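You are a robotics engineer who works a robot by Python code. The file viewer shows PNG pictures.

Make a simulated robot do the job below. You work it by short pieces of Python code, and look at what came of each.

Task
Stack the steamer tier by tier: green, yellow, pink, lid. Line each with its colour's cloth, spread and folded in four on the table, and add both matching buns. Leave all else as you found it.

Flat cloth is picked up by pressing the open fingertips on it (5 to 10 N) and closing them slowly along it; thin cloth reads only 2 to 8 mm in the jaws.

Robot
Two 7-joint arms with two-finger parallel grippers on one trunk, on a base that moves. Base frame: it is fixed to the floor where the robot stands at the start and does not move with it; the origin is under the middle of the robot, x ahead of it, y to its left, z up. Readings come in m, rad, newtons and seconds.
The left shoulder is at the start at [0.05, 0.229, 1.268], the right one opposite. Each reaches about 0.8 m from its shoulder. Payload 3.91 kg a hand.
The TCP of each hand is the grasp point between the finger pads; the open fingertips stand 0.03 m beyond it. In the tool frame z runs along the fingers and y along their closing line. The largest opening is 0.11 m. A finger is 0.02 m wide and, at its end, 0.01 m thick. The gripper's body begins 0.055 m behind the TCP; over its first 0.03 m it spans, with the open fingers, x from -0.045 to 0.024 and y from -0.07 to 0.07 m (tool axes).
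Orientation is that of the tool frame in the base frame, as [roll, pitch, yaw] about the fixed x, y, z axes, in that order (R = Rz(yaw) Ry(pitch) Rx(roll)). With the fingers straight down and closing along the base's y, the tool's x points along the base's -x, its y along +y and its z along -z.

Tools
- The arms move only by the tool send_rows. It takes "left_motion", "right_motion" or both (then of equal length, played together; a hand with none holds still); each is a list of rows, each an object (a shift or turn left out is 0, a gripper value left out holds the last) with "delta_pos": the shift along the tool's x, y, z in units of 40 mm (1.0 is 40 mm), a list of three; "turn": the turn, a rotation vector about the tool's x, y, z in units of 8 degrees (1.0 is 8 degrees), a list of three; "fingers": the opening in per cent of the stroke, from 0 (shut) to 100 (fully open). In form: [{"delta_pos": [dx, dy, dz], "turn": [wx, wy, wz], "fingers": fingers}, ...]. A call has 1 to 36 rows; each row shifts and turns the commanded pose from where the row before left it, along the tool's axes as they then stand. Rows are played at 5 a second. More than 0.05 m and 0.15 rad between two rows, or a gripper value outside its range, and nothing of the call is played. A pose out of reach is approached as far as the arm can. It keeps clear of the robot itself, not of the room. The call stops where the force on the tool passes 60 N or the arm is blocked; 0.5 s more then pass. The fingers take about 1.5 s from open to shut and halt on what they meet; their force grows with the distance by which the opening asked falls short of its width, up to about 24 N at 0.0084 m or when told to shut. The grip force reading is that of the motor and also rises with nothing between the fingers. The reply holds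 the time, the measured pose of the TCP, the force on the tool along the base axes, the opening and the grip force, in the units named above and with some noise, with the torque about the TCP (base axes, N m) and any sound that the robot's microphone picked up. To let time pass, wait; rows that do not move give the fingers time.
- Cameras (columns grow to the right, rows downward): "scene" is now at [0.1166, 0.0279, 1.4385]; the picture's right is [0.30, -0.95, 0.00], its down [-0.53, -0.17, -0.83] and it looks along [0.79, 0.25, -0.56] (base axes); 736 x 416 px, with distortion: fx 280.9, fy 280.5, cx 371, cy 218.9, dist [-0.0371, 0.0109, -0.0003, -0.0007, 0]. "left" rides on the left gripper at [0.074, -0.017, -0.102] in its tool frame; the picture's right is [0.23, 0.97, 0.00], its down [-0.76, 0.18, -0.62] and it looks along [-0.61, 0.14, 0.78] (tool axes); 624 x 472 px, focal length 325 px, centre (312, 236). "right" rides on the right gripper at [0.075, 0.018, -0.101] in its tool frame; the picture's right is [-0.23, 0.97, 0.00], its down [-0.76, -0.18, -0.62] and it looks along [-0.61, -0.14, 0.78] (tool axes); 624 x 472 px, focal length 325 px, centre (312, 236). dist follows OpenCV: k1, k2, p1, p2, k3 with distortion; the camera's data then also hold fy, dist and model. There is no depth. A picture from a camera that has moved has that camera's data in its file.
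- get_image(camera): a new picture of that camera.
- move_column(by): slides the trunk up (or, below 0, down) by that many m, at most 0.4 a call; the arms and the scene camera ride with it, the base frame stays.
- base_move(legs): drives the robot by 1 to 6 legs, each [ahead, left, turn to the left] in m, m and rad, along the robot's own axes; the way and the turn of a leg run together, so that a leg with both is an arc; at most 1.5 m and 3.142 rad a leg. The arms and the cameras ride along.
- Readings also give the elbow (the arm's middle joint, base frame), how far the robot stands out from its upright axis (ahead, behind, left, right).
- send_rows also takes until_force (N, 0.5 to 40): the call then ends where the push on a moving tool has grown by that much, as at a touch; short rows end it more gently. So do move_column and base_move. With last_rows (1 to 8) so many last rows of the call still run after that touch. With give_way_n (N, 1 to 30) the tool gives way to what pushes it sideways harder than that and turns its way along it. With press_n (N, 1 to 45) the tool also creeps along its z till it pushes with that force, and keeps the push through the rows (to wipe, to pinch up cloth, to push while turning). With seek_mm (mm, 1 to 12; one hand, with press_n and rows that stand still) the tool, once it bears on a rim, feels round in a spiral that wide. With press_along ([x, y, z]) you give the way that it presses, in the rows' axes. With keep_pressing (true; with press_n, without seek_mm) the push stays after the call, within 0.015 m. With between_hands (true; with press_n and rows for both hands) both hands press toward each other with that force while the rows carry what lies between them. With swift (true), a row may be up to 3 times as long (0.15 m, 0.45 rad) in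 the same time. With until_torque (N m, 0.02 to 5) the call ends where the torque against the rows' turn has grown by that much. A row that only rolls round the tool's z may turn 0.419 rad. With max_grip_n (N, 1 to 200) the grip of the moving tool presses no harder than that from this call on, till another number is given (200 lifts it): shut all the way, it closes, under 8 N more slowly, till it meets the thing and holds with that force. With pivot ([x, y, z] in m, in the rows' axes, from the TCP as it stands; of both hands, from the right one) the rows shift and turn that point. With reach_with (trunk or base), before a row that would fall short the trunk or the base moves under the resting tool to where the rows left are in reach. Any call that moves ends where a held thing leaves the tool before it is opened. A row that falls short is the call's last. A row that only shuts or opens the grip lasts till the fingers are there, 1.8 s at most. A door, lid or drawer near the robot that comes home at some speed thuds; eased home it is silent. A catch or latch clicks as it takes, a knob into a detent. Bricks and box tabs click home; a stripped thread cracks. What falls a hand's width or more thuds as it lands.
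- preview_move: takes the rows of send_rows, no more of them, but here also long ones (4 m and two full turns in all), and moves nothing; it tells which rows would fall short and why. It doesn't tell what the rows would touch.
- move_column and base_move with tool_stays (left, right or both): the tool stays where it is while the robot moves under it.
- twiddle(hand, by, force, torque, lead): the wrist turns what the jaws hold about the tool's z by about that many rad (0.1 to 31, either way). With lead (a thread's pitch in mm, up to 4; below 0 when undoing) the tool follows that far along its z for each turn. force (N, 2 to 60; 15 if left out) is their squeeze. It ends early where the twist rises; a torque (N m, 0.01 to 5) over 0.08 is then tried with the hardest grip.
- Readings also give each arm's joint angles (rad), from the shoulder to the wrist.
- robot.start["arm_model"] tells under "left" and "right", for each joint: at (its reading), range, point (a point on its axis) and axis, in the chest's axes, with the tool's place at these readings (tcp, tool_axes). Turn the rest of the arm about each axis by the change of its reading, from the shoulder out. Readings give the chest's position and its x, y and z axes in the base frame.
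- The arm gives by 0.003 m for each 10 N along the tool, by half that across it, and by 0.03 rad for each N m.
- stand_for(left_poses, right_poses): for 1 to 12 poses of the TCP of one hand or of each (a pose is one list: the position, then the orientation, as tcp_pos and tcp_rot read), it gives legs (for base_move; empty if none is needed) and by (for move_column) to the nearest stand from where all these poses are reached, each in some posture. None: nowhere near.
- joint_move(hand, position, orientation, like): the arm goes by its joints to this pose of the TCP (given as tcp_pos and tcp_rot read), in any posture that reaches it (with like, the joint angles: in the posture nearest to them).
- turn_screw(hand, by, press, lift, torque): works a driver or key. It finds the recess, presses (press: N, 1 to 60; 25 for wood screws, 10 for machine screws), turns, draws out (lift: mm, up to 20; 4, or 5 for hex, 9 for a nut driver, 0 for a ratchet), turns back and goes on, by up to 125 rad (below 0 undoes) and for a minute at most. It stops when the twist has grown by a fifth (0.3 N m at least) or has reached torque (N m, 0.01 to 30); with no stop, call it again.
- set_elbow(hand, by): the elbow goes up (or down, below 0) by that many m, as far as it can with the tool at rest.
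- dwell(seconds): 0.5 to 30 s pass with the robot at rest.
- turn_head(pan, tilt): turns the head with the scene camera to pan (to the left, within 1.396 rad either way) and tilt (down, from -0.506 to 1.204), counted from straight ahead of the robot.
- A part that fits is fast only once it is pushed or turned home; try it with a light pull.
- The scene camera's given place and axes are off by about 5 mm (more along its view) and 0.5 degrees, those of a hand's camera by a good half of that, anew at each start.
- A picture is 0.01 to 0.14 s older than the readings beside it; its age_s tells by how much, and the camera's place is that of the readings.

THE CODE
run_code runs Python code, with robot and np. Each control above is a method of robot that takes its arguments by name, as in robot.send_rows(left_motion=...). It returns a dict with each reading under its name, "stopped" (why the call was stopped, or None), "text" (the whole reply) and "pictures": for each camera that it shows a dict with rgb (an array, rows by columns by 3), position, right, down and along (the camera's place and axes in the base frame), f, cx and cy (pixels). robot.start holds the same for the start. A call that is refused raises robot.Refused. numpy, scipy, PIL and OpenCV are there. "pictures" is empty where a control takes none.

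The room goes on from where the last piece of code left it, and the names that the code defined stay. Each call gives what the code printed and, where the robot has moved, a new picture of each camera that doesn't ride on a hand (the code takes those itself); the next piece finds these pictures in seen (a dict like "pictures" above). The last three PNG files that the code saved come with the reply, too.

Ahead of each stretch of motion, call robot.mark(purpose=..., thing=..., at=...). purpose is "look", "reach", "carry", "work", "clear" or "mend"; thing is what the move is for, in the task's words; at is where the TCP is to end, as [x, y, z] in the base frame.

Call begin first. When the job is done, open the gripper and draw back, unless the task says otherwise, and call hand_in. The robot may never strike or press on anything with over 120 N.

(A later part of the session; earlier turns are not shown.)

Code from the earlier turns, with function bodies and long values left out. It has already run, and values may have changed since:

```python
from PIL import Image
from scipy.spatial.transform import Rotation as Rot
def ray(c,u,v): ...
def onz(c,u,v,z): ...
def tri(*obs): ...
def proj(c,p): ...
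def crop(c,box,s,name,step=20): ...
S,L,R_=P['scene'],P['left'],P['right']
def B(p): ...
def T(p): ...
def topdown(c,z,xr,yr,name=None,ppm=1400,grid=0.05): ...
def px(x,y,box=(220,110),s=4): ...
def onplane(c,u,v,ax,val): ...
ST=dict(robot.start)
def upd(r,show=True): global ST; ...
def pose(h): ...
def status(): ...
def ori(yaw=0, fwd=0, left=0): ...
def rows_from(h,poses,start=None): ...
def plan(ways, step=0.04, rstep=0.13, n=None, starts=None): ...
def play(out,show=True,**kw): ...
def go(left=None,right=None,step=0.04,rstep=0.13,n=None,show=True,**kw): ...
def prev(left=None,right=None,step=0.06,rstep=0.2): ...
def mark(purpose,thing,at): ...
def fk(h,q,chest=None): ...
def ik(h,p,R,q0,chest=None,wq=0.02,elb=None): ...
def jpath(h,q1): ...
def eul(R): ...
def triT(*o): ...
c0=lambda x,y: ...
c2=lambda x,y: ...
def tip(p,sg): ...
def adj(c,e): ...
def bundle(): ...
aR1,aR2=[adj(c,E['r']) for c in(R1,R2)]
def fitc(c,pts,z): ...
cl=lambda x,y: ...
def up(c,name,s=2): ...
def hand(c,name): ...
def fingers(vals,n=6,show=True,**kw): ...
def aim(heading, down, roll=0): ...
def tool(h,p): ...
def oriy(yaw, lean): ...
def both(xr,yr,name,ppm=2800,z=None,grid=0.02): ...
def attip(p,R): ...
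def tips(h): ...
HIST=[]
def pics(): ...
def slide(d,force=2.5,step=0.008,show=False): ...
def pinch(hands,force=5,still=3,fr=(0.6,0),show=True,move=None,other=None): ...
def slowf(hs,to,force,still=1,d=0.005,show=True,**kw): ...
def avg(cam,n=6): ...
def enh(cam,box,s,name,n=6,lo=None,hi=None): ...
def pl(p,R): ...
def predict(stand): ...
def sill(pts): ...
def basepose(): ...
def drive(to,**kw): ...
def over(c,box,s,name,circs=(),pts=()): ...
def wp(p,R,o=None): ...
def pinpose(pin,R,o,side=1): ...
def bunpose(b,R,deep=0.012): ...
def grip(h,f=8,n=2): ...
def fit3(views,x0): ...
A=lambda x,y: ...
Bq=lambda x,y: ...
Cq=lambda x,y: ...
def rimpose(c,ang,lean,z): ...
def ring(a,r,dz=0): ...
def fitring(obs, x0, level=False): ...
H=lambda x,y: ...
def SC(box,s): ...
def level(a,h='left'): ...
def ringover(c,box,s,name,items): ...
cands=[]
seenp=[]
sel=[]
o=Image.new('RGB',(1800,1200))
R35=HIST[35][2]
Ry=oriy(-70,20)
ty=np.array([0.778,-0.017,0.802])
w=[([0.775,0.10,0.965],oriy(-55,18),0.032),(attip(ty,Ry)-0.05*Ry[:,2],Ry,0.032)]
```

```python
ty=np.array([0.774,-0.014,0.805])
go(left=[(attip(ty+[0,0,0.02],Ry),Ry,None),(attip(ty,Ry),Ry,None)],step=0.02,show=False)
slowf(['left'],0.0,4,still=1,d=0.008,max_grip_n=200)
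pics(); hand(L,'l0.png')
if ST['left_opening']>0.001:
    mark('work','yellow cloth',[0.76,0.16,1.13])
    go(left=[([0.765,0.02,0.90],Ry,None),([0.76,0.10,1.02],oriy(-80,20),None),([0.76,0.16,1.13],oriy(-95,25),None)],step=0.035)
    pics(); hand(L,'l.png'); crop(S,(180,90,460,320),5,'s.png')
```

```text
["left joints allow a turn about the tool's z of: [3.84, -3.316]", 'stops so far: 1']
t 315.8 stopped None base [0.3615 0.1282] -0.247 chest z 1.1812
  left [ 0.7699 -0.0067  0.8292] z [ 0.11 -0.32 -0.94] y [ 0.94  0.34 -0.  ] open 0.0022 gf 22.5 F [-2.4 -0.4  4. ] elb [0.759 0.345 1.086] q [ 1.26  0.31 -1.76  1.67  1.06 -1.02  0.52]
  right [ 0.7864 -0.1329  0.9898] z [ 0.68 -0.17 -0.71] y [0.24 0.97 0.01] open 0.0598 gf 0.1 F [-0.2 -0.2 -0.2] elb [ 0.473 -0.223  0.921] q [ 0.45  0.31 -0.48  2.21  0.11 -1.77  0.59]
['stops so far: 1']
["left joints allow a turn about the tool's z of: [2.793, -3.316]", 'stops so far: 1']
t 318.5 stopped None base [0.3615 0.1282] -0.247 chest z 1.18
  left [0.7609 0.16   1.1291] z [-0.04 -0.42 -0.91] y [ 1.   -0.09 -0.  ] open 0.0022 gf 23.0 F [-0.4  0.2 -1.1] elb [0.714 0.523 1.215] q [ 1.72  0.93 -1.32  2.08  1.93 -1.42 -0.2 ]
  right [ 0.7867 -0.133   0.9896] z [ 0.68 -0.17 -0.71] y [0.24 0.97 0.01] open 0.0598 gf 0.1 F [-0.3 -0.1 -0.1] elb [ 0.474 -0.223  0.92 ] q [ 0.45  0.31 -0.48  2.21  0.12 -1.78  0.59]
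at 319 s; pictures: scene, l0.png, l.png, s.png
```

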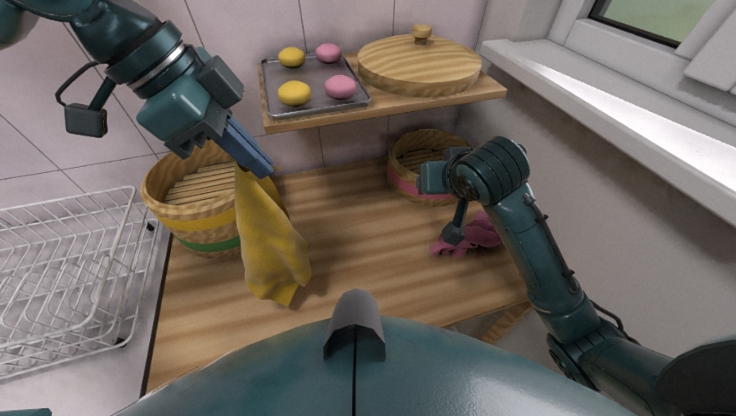

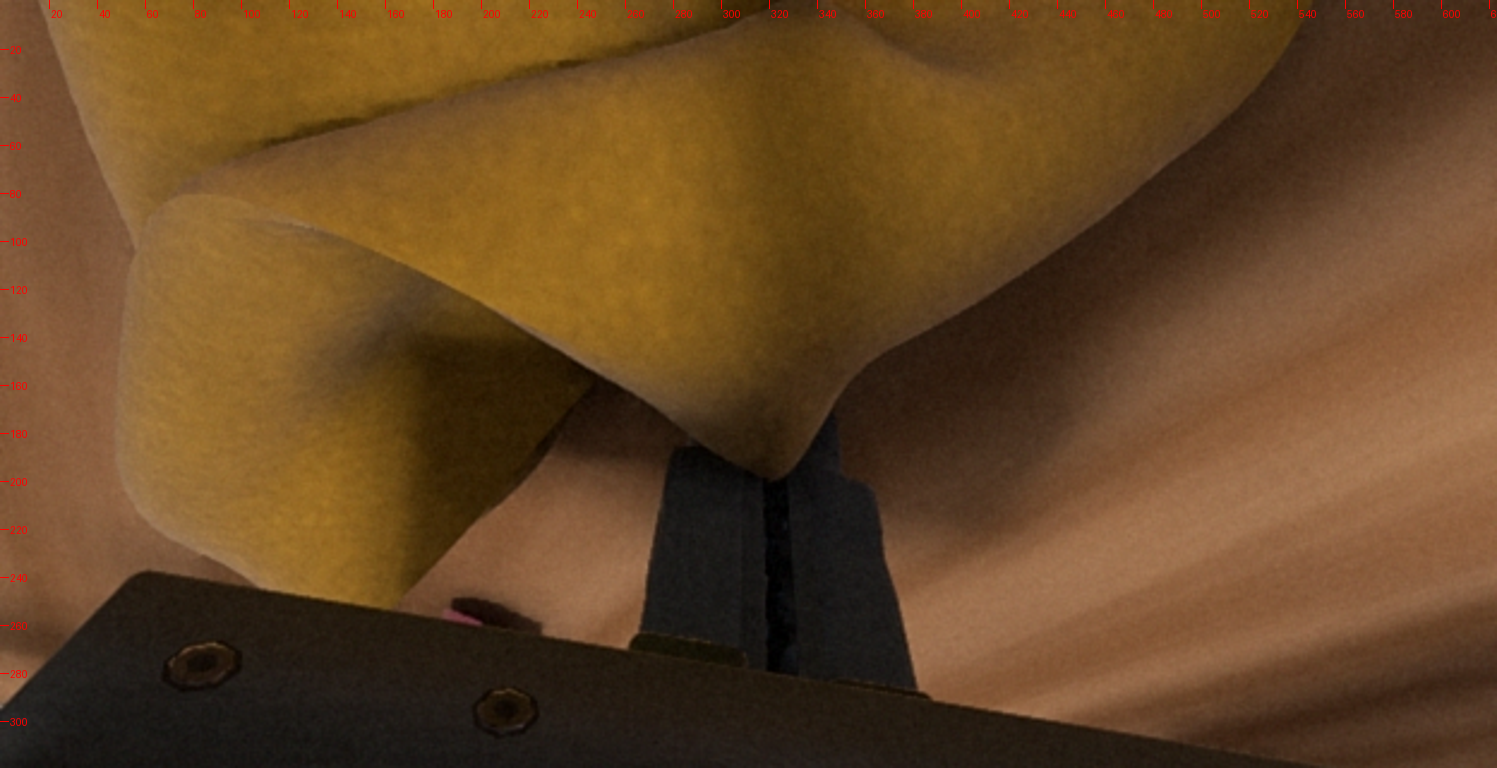

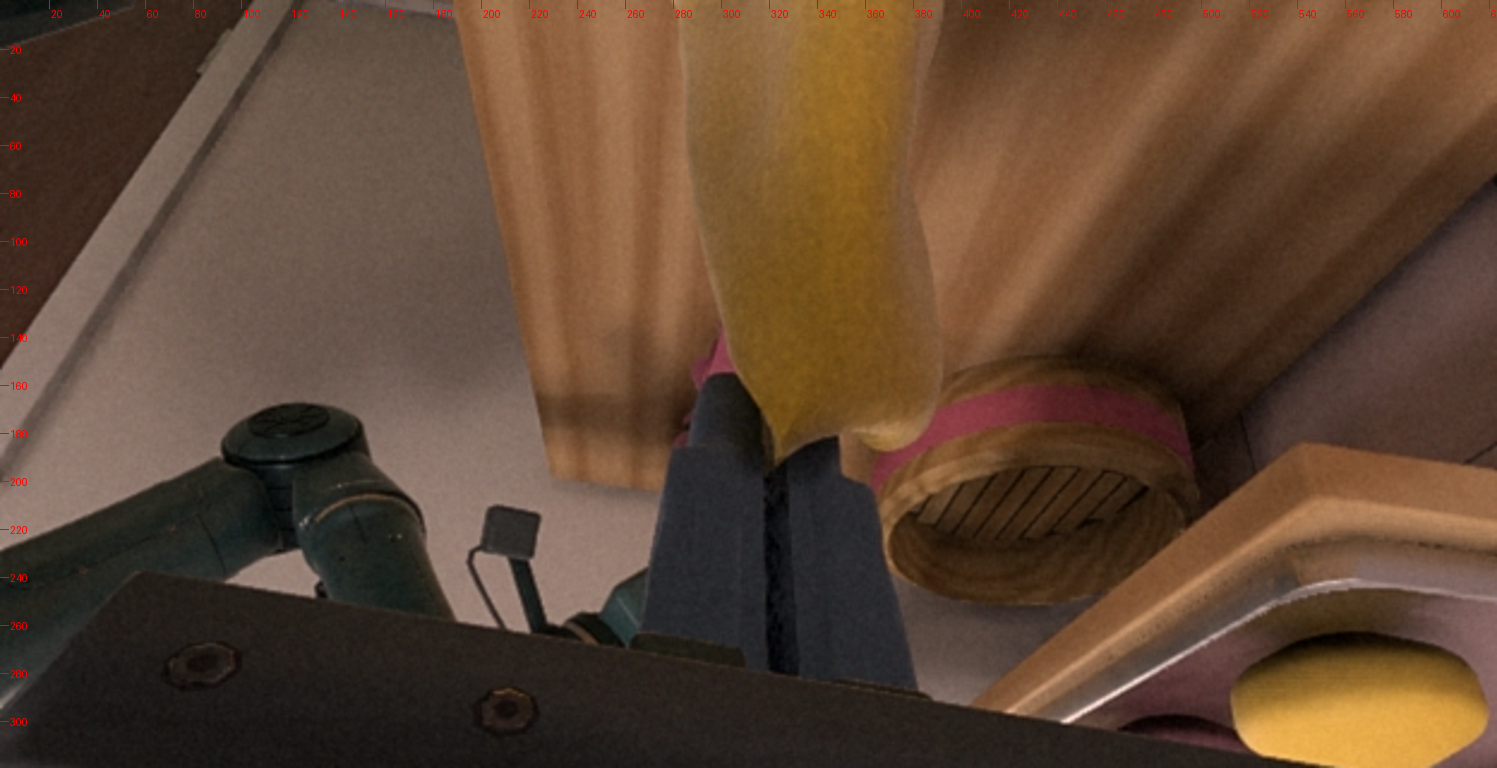

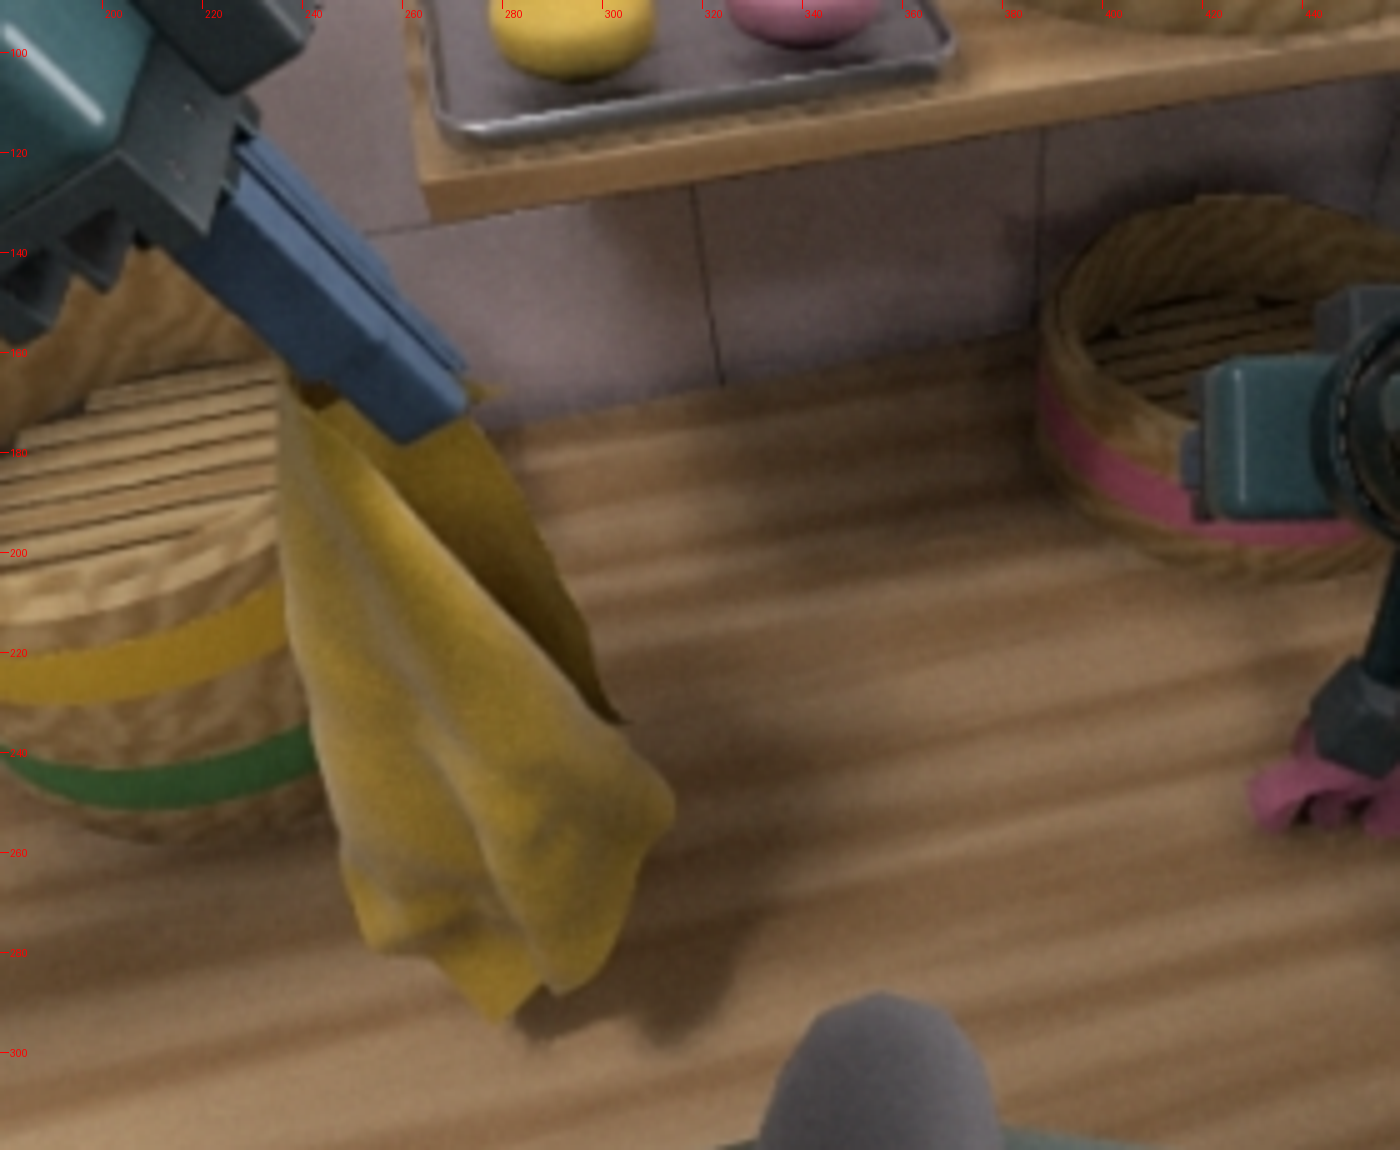

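```python
SF=S
mark('reach','yellow cloth',[0.76,0.08,0.92])
drive((0.268,0.225,0),tool_stays='both')
pics(); crop(S,(290,90,480,320),6,'s.png'); print(sill(fk('right',np.array(ST['right_joint angles']))[2]))
```

```text
t 322.4 stopped None base [0.269  0.2291] 0.004 chest z 1.182
  left [0.7611 0.1597 1.1294] z [-0.03 -0.41 -0.91] y [ 1.   -0.08 -0.  ] open 0.0022 gf 22.1 F [-0.4 -0.3 -0.5] elb [0.621 0.491 1.23 ] q [ 1.72  0.17 -1.39  1.26  1.87 -1.44 -0.53]
  right [ 0.7873 -0.1325  0.9896] z [ 0.68 -0.16 -0.71] y [0.24 0.97 0.01] open 0.0598 gf 0.1 F [-0.1 -0.1  0. ] elb [ 0.428 -0.171  0.946] q [ 0.35  0.58 -0.03  2.02  0.35 -1.57  0.45]
[-0.10472420570262041, 0.0845676889911998, 0.247] ['stops so far: 1']
0.196
at 323 s; pictures: scene, s.png
```

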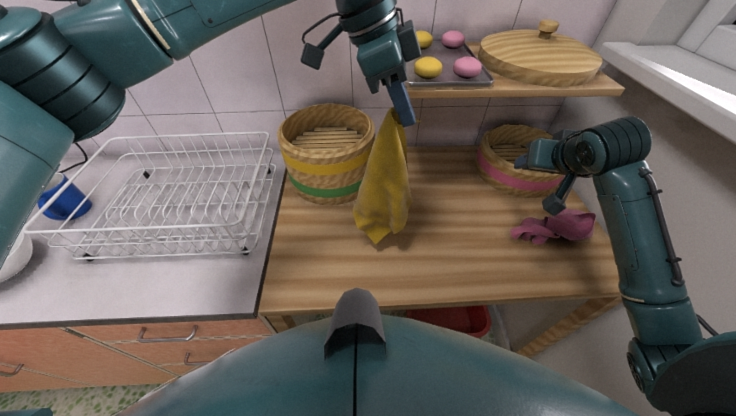

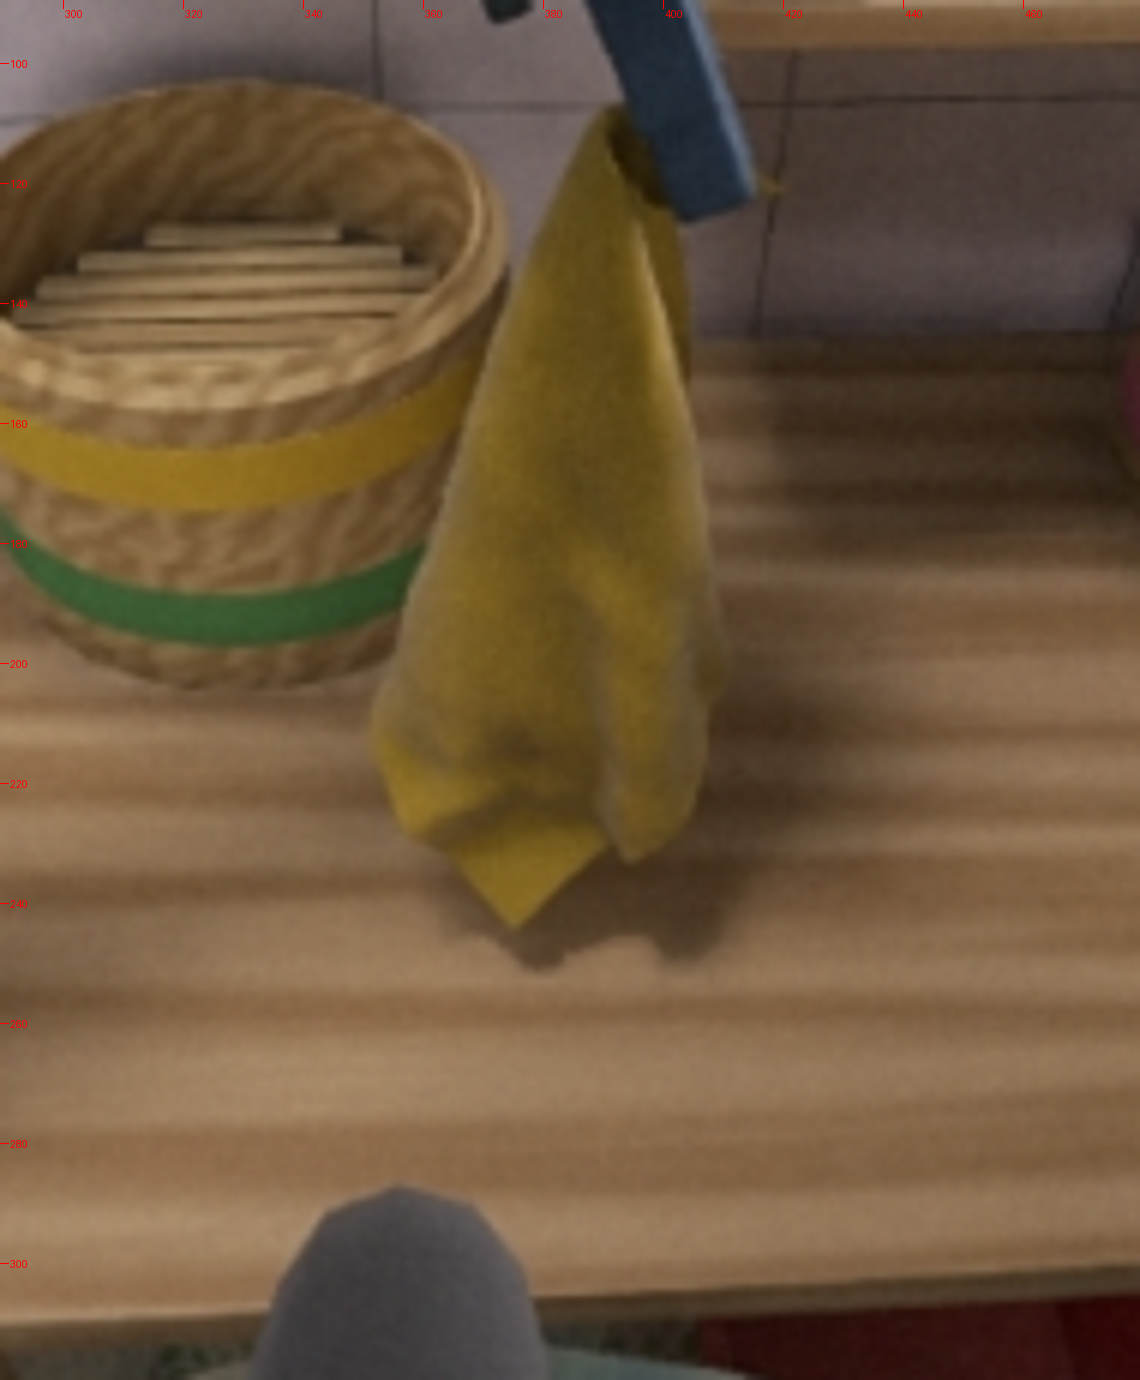

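```python
t=tips('left');print(t)
for a,b in [((279.5,293.5),(375,243.7)),((291,287.5),(394.5,232.5)),((255,279.5),(358.5,228.5)),((279,167.5),(420,120.3)),((314,251),(410,200))]:
    p,e=triT((SF,*a),(S,*b));print(p,e,np.linalg.norm(p-t).round(3))
Rq=aim(95,38)
w=[([0.775,-0.09,0.985],Rot.from_matrix([pose('right')[1],Rq]).mean().as_matrix(),0.04),([0.765,-0.03,0.975],Rq,0.03)]
prev(right=w)
q=np.array(ST['right_joint angles'])
for p,R,o in plan({'right':w})['right']:
    q,e1,e2,pts=ik('right',p,R,q);print(q.round(2),e1,e2,pts[3].round(3),pts[5].round(3),sill(pts))
```

```text
[0.7601 0.1473 1.1021]
[0.7362 0.1983 0.8199] [0.0053, 0.0053] 0.288
[0.695  0.1634 0.9084] [0.0027, 0.0027] 0.205
[0.7612 0.2342 0.8479] [0.007, 0.007] 0.269
[0.7514 0.1303 1.1074] [0.0004, 0.0004] 0.02
[0.7559 0.1205 0.9213] [0.0072, 0.0072] 0.183
every row is in reach
[ 0.34  0.6  -0.01  2.02  0.42 -1.54  0.4 ] 0.0 0.0 [ 0.422 -0.175  0.946] [ 0.655 -0.109  1.125] 0.19
[ 0.31  0.62  0.02  2.02  0.54 -1.49  0.29] 0.0 0.0 [ 0.414 -0.182  0.948] [ 0.65  -0.121  1.123] 0.181
[ 0.28  0.64  0.06  2.01  0.66 -1.44  0.18] 0.0 0.0 [ 0.407 -0.188  0.95 ] [ 0.648 -0.134  1.122] 0.173
[ 0.27  0.66  0.08  1.99  0.78 -1.41  0.05] 0.0 0.0 [ 0.403 -0.193  0.952] [ 0.648 -0.146  1.12 ] 0.165
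[ 0.27  0.68  0.1   1.96  0.9  -1.39 -0.08] 0.0 0.0 [ 0.401 -0.197  0.955] [ 0.65  -0.158  1.118] 0.157
[ 0.27  0.69  0.11  1.92  1.01 -1.38 -0.21] 0.0 0.0 [ 0.401 -0.199  0.957] [ 0.655 -0.168  1.116] 0.15
[ 0.29  0.69  0.11  1.88  1.12 -1.39 -0.34] 0.0 0.0 [ 0.404 -0.201  0.96 ] [ 0.662 -0.178  1.113] 0.144
[ 0.31  0.69  0.1   1.83  1.21 -1.42 -0.48] 0.0 0.0 [ 0.41  -0.201  0.962] [ 0.67  -0.186  1.111] 0.138
[ 0.34  0.69  0.08  1.77  1.3  -1.46 -0.6 ] 0.0 0.0 [ 0.417 -0.201  0.965] [ 0.681 -0.192  1.109] 0.134
[ 0.38  0.69  0.06  1.72  1.37 -1.51 -0.72] 0.0 0.0 [ 0.426 -0.199  0.968] [ 0.693 -0.197  1.106] 0.131
[ 0.43  0.68  0.03  1.65  1.43 -1.56 -0.83] 0.0 0.0 [ 0.436 -0.196  0.971] [ 0.706 -0.199  1.104] 0.129
[ 0.48  0.67 -0.01  1.59  1.48 -1.63 -0.94] 0.0 0.0 [ 0.448 -0.193  0.975] [ 0.721 -0.199  1.101] 0.129
[ 0.53  0.65 -0.05  1.52  1.52 -1.69 -1.04] 0.0 0.0 [ 0.461 -0.188  0.979] [ 0.736 -0.197  1.099] 0.131
[ 0.59  0.63 -0.09  1.46  1.55 -1.76 -1.14] 0.0 0.0 [ 0.474 -0.182  0.983] [ 0.752 -0.192  1.096] 0.136
[ 0.64  0.61 -0.14  1.39  1.57 -1.83 -1.24] 0.0 0.0 [ 0.487 -0.176  0.988] [ 0.769 -0.184  1.093] 0.144
[ 0.67  0.59 -0.16  1.35  1.58 -1.87 -1.29] 0.0 0.0 [ 0.495 -0.171  0.991] [ 0.778 -0.179  1.092] 0.149
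at 323 s; pictures: scene
```

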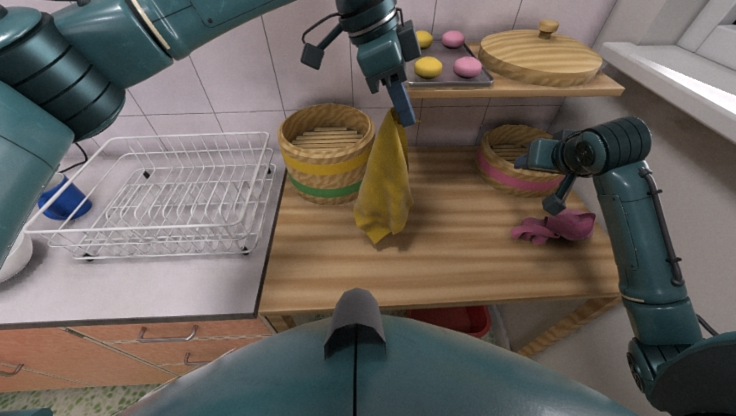

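```python
Rq=aim(88,38)
w=[([0.775,-0.085,0.985],Rot.from_matrix([pose('right')[1],Rq]).mean().as_matrix(),0.04),([0.755,-0.02,0.975],Rq,0.03)]
go(right=w);print(sill(fk('right',np.array(ST['right_joint angles']))[2]))
pics(); hand(R_,'r.png'); crop(S,(290,90,480,320),6,'s.png')
```

```text
["right joints allow a turn about the tool's z of: [4.189, -1.745]", 'stops so far: 1']
t 326.6 stopped None base [0.2689 0.2291] 0.004 chest z 1.182
  left [0.7612 0.1602 1.1293] z [-0.03 -0.41 -0.91] y [ 1.   -0.08 -0.  ] open 0.0022 gf 22.7 F [-0.5 -0.4 -0.5] elb [0.62  0.492 1.23 ] q [ 1.72  0.17 -1.39  1.26  1.87 -1.44 -0.53]
  right [ 0.7553 -0.0192  0.9756] z [ 0.03  0.79 -0.62] y [-1.    0.03 -0.  ] open 0.0298 gf 0.0 F [ 0.2 -0.2 -0.2] elb [ 0.47  -0.185  0.984] q [ 0.58  0.65 -0.17  1.51  1.61 -1.72 -1.16]
0.155
at 327 s; pictures: scene, r.png, s.png
```

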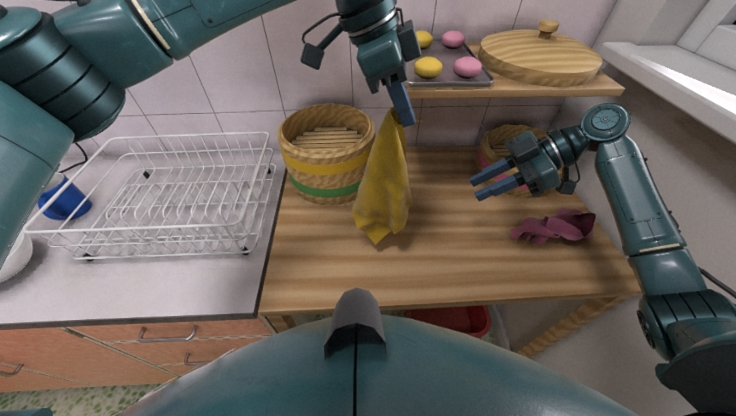

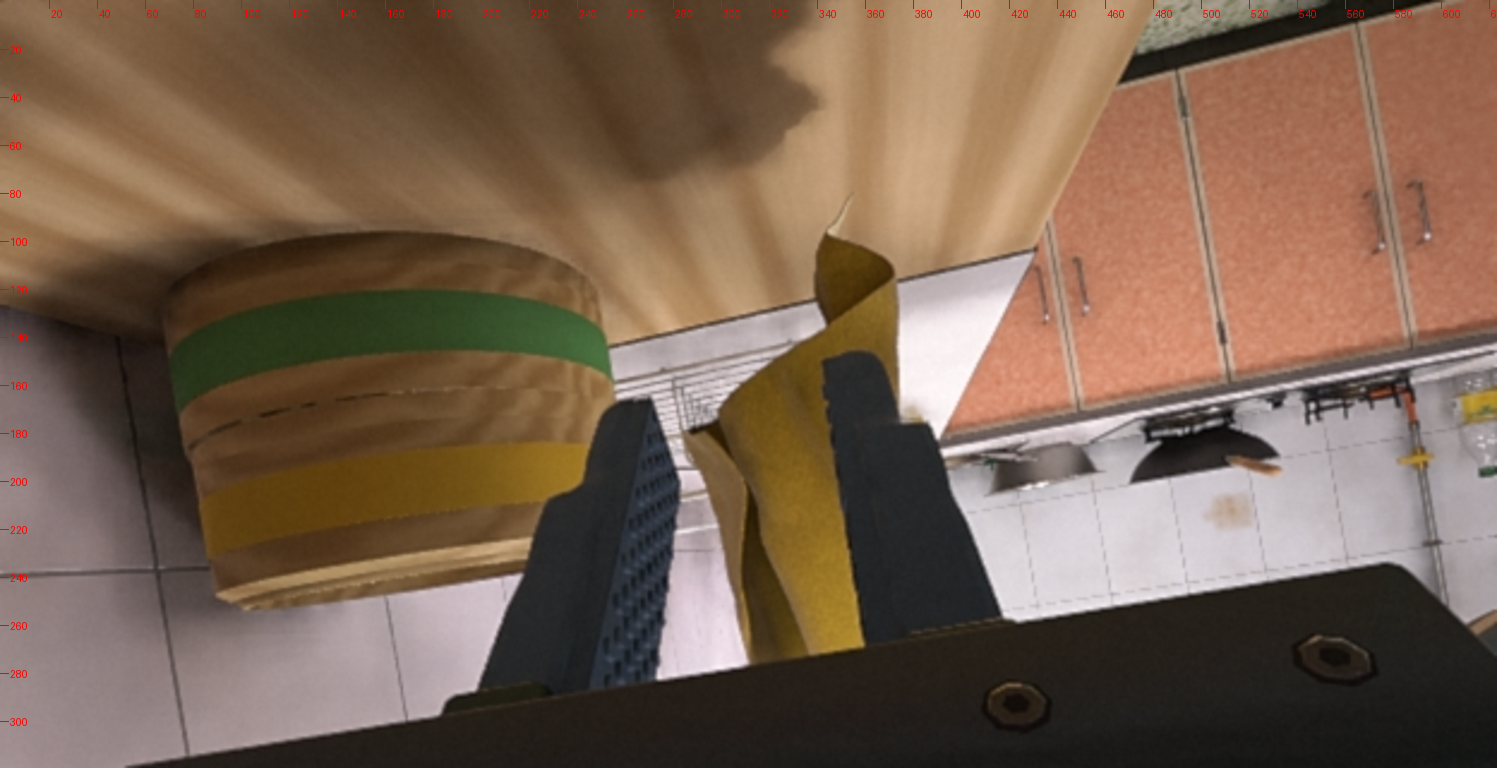

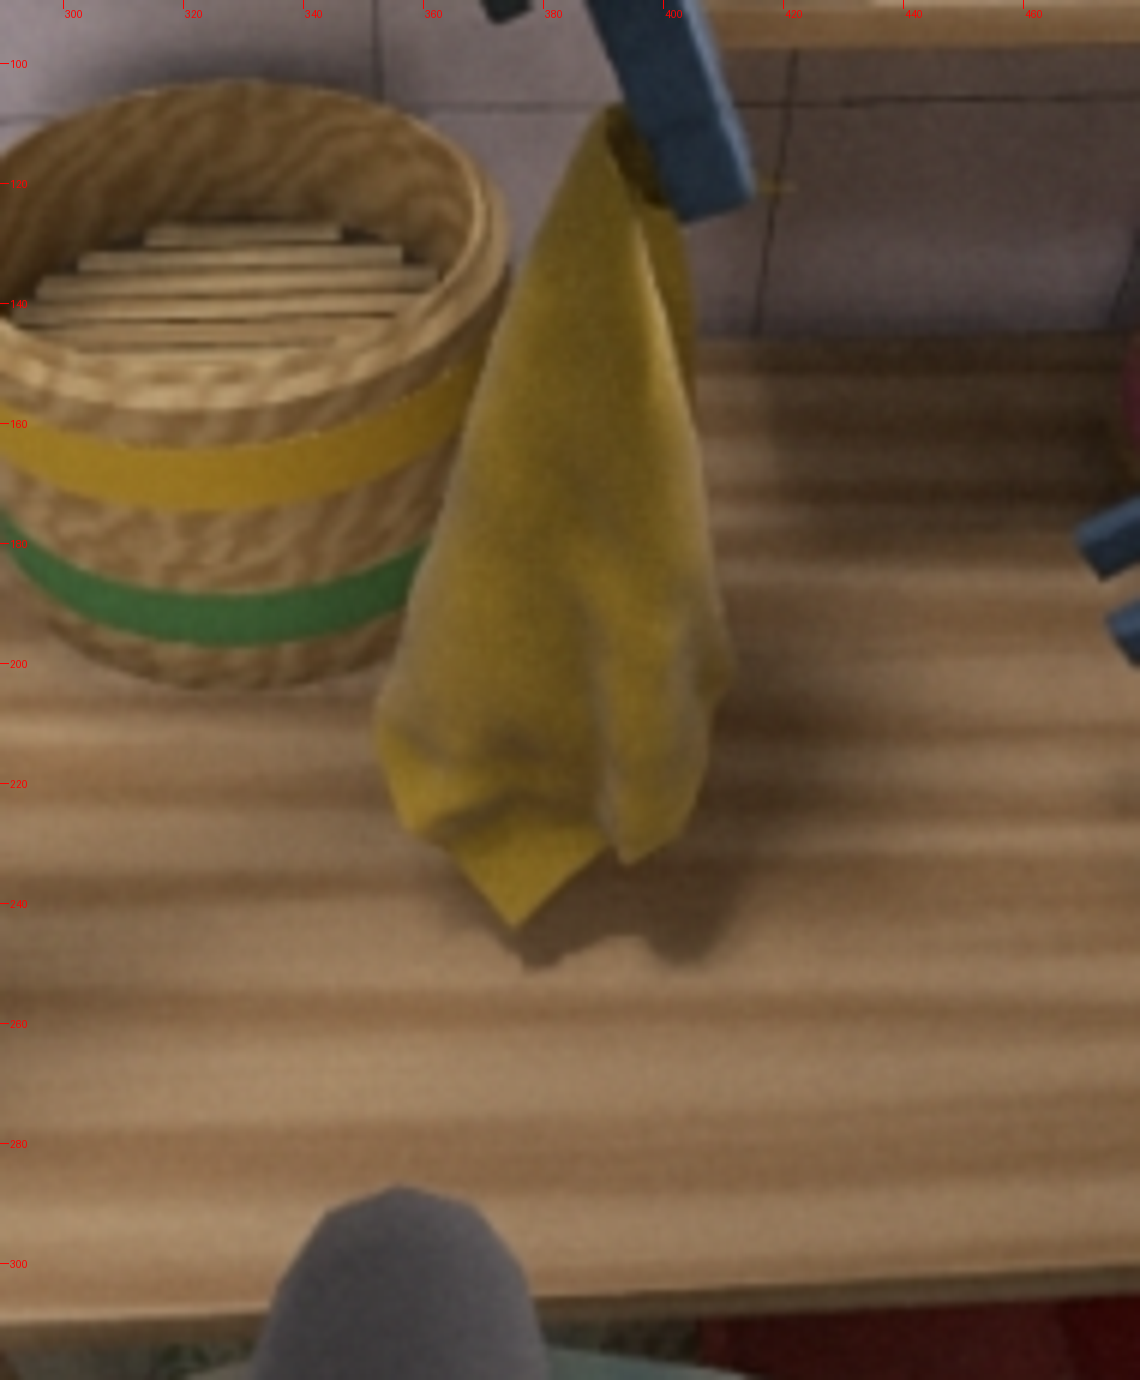

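```python
pics()
crop(R_,(260,70,400,290),6,'r.png',10);crop(SF,(230,150,330,300),8,'sf.png',10)
for a,b in [((304.8,233.7),(284.5,178.5)),((314,251),(299.5,171)),((279.5,293.5),(355,80)),((291,287.5),(372,112))]:
    p,e=triT((SF,*a),(R_,*b));print(p,e,np.linalg.norm(p-t).round(3))
print(triT((S,412,201),(R_,299.5,171)),triT((S,394,232.5),(R_,372,112)),triT((S,375,243.7),(R_,355,80)))
```

```text
[0.7914 0.1255 0.9265] [0.0034, 0.0034] 0.18
[0.7673 0.1162 0.919 ] [0.0138, 0.0138] 0.186
[0.7254 0.1958 0.8352] [0.0069, 0.0069] 0.273
[0.7125 0.1688 0.8774] [0.0025, 0.0025] 0.231
(array([0.773 , 0.1188, 0.9206]), [0.0084, 0.0084]) (array([0.7121, 0.159 , 0.88  ]), [0.0013, 0.0013]) (array([0.7207, 0.1965, 0.8315]), [0.0012, 0.0012])
at 327 s; pictures: r.png, sf.png
```

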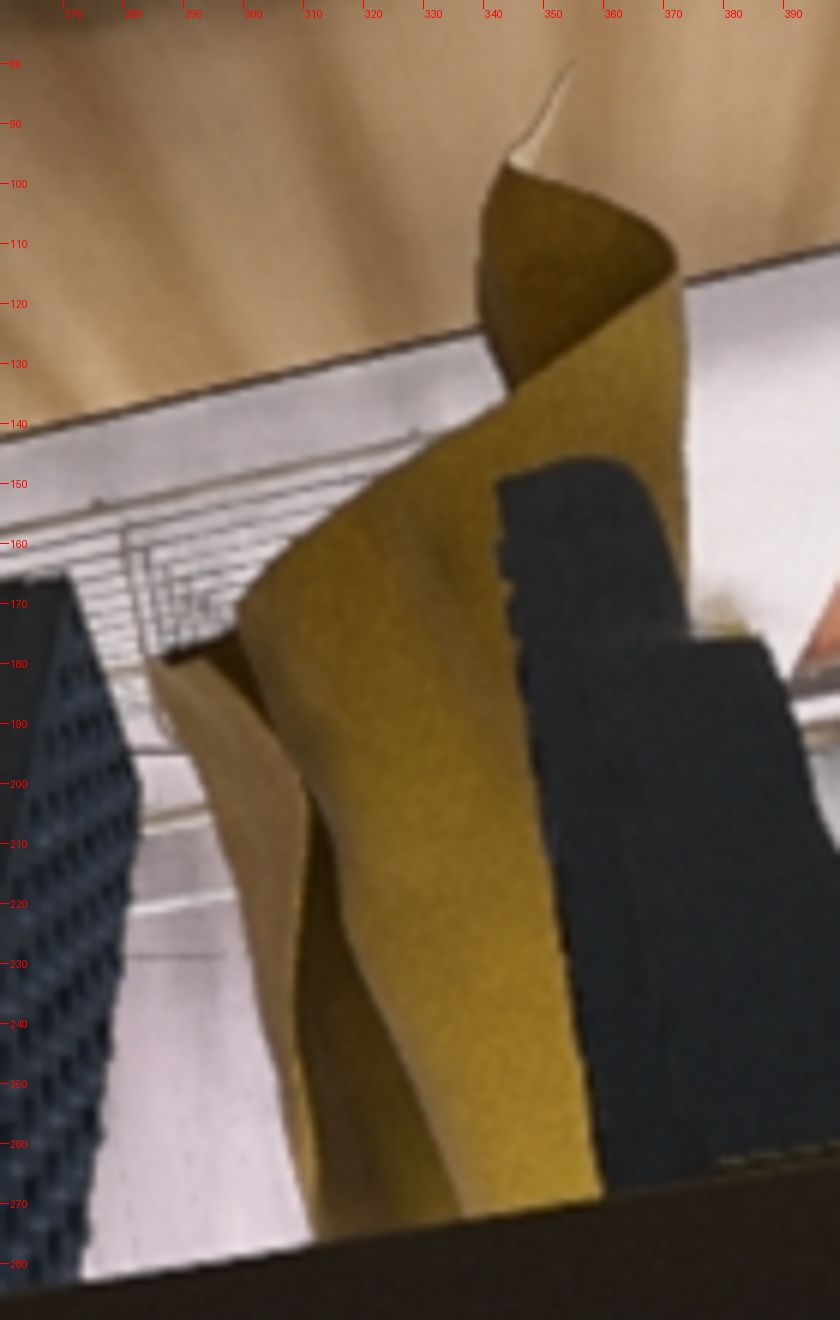

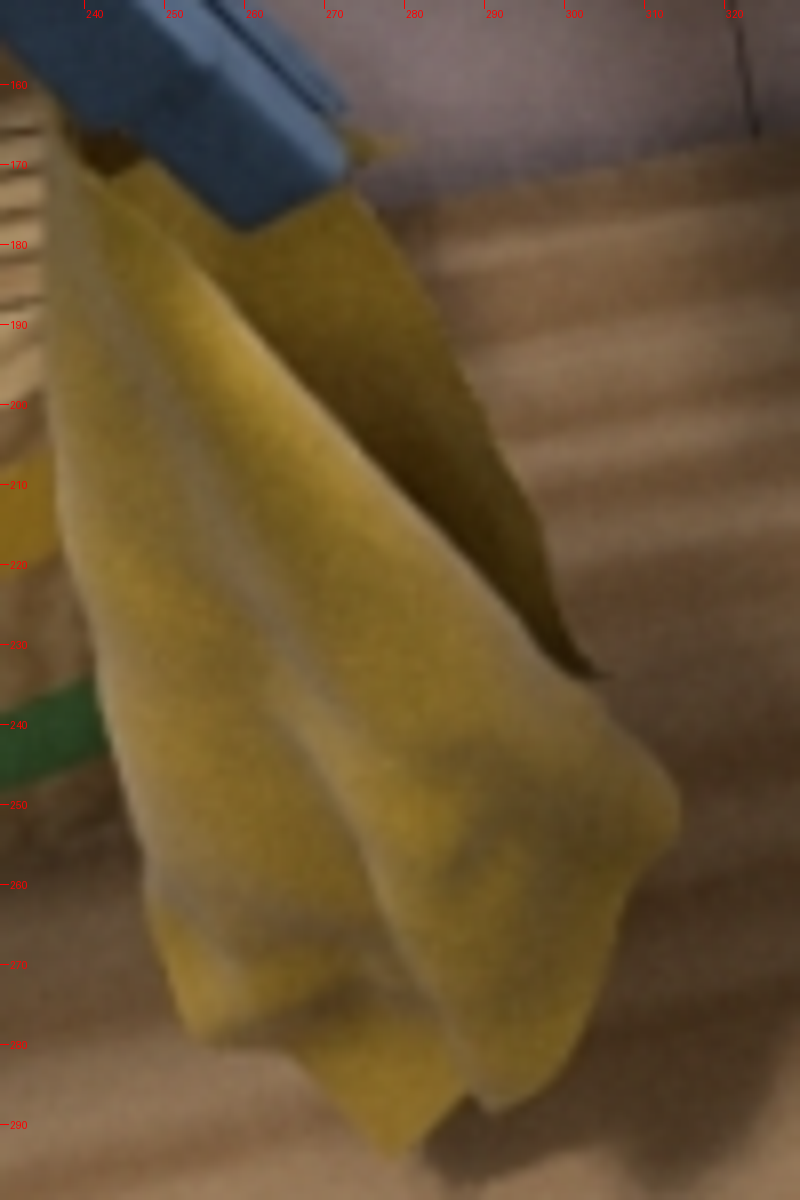

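```python
cB=np.array([0.791,0.126,0.926]);Rq=aim(103,20);R1_=R_
def trace(h,w):
    q=np.array(ST[h+'_joint angles']);out=[]
    for p,R,o in plan({h:w})[h]:
        q,e1,e2,pts=ik(h,p,R,q);out.append((sill(pts),e1,e2))
    out=np.array(out);print(h,'sill',out[:,0].min(),'err',out[:,1].max(),out[:,2].max(),'end q',q.round(2),'elbow',pts[3].round(3),'wrist',pts[5].round(3))
w=[(attip(cB+[0.004,0,0.004]-0.04*Rq[:,2],Rq),Rq,0.028)]
trace('right',w);prev(right=w)
go(right=w,step=0.025)
pics(); crop(R_,(200,40,440,290),5,'r.png',10); crop(S,(330,100,480,260),7,'s.png')
```

```text
right sill 0.164 err 0.0 0.0 end q [ 0.84  0.35 -0.28  0.89  1.68 -1.83 -1.54] elbow [ 0.55  -0.101  1.002] wrist [ 0.85  -0.112  1.019]
every row is in reach
["right joints allow a turn about the tool's z of: [4.538, -1.396]", 'stops so far: 1']
t 328.4 stopped None base [0.2689 0.2291] 0.004 chest z 1.182
  left [0.7613 0.1603 1.1293] z [-0.03 -0.41 -0.91] y [ 1.   -0.08 -0.  ] open 0.0022 gf 22.9 F [-0.3 -0.4 -0.5] elb [0.62  0.492 1.23 ] q [ 1.72  0.17 -1.39  1.26  1.87 -1.44 -0.53]
  right [0.8099 0.0614 0.954 ] z [-0.21  0.92 -0.34] y [-0.97 -0.22  0.  ] open 0.0298 gf 0.1 F [-0.1  0.2  0. ] elb [ 0.55  -0.102  1.002] q [ 0.85  0.35 -0.29  0.89  1.69 -1.83 -1.54]
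at 328 s; pictures: scene, r.png, s.png
```

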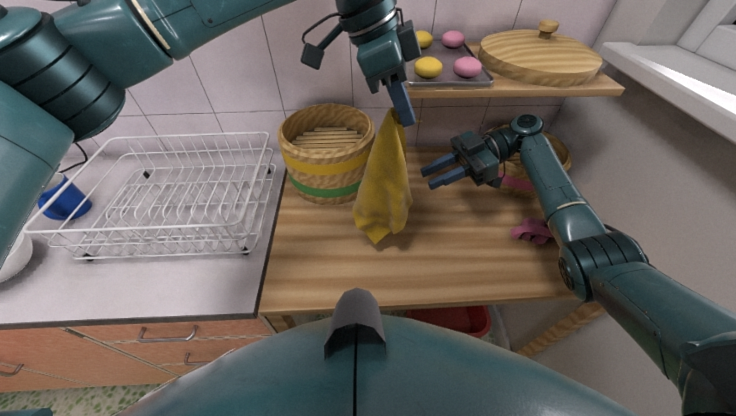

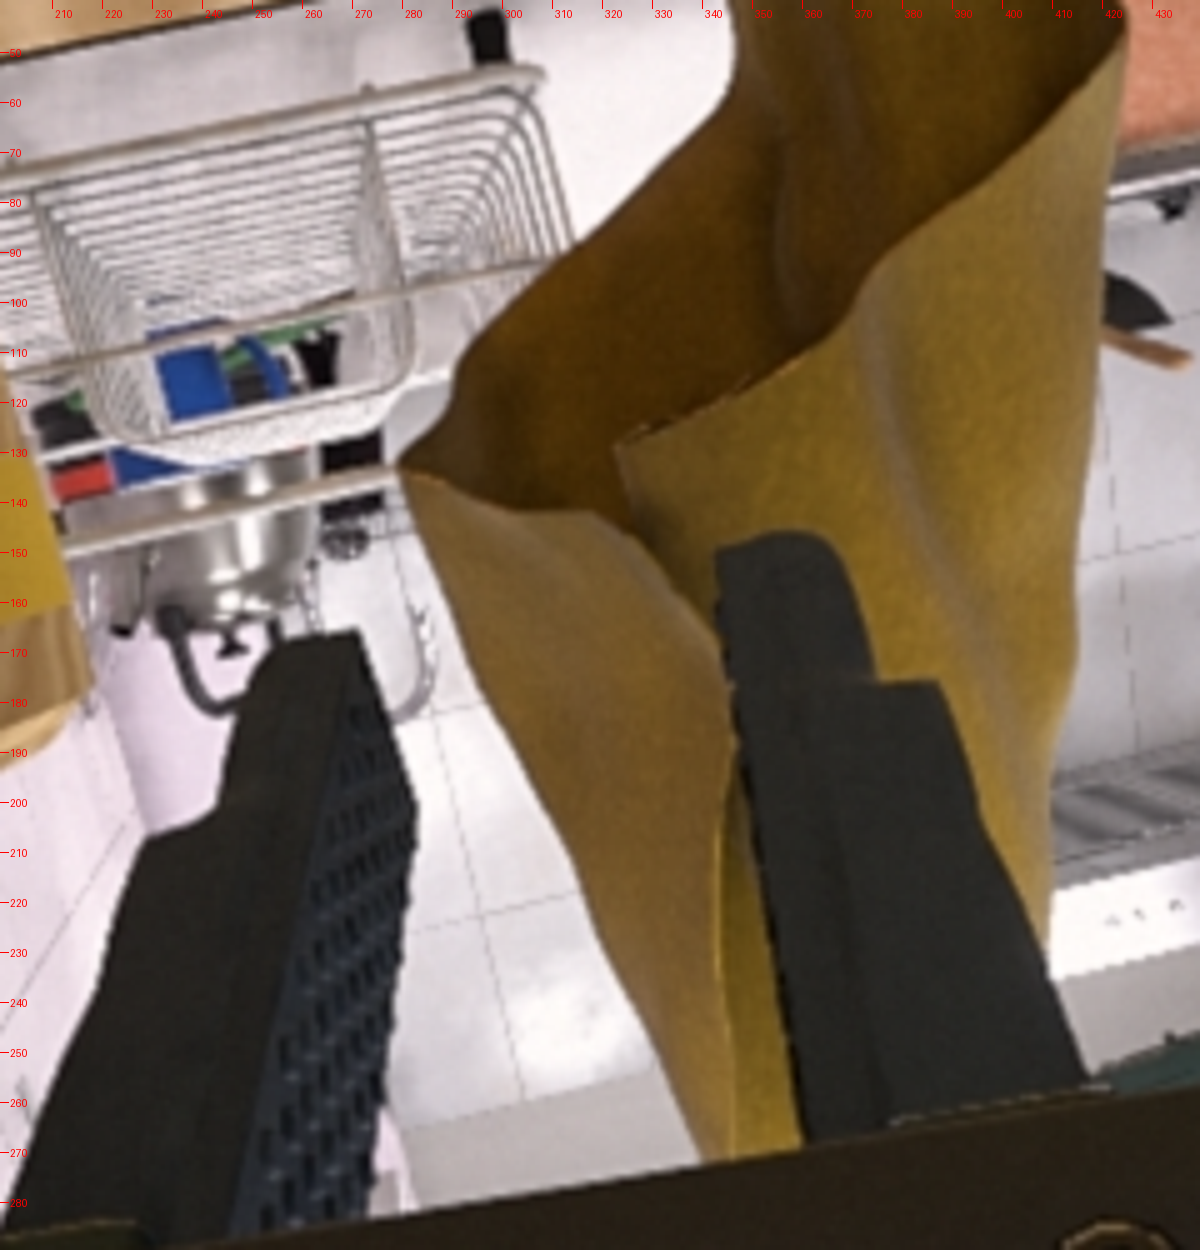

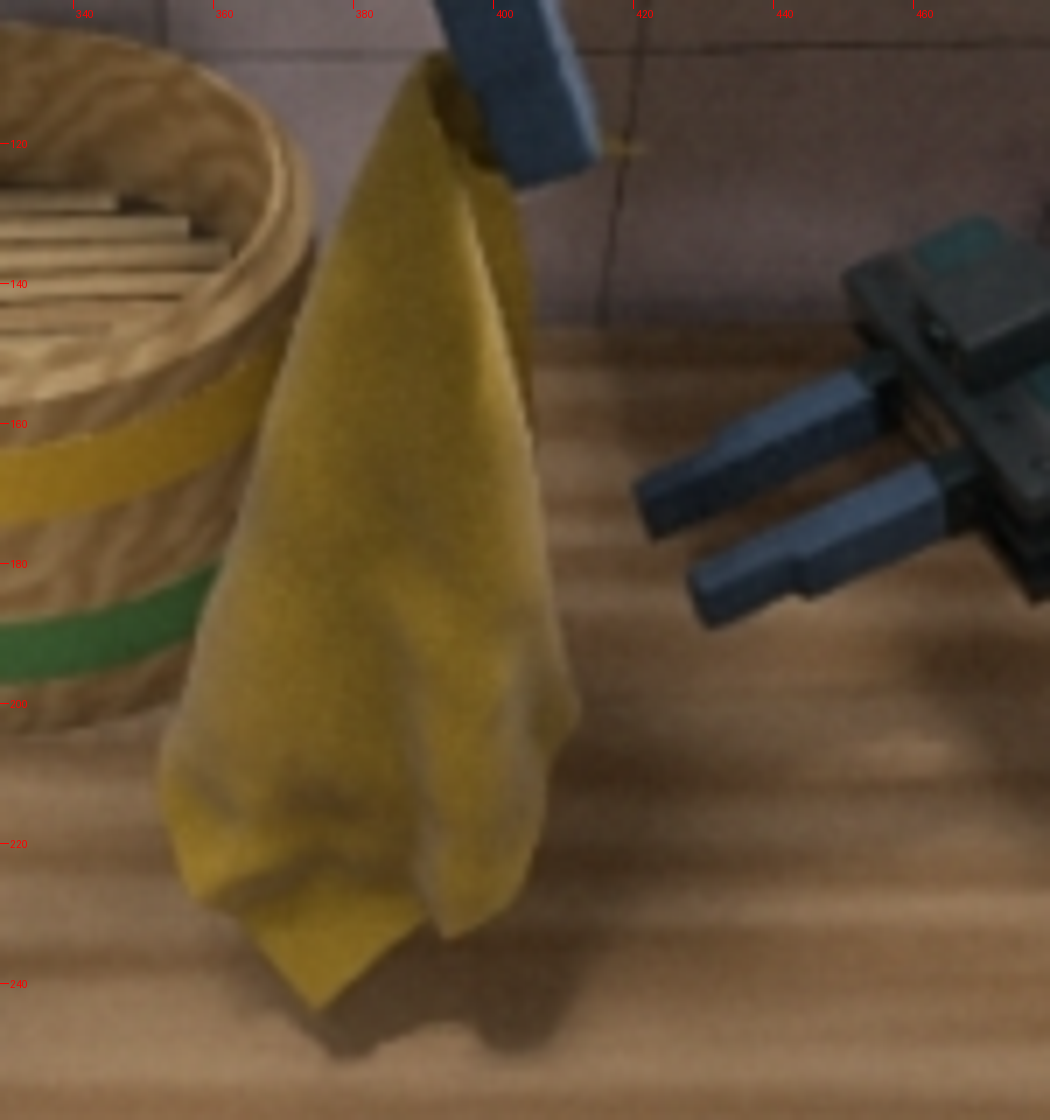

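```python
status()
pics()
hand(R_,'r.png'); hand(L,'l.png')
```

```text
t 328.4 stopped None base [0.2689 0.2291] 0.004 chest z 1.182
  left [0.7613 0.1603 1.1293] z [-0.03 -0.41 -0.91] y [ 1.   -0.08 -0.  ] open 0.0022 gf 22.9 F [-0.3 -0.4 -0.5] elb [0.62  0.492 1.23 ] q [ 1.72  0.17 -1.39  1.26  1.87 -1.44 -0.53]
  right [0.8099 0.0614 0.954 ] z [-0.21  0.92 -0.34] y [-0.97 -0.22  0.  ] open 0.0298 gf 0.1 F [-0.1  0.2  0. ] elb [ 0.55  -0.102  1.002] q [ 0.85  0.35 -0.29  0.89  1.69 -1.83 -1.54]
at 328 s; pictures: r.png, l.png
```

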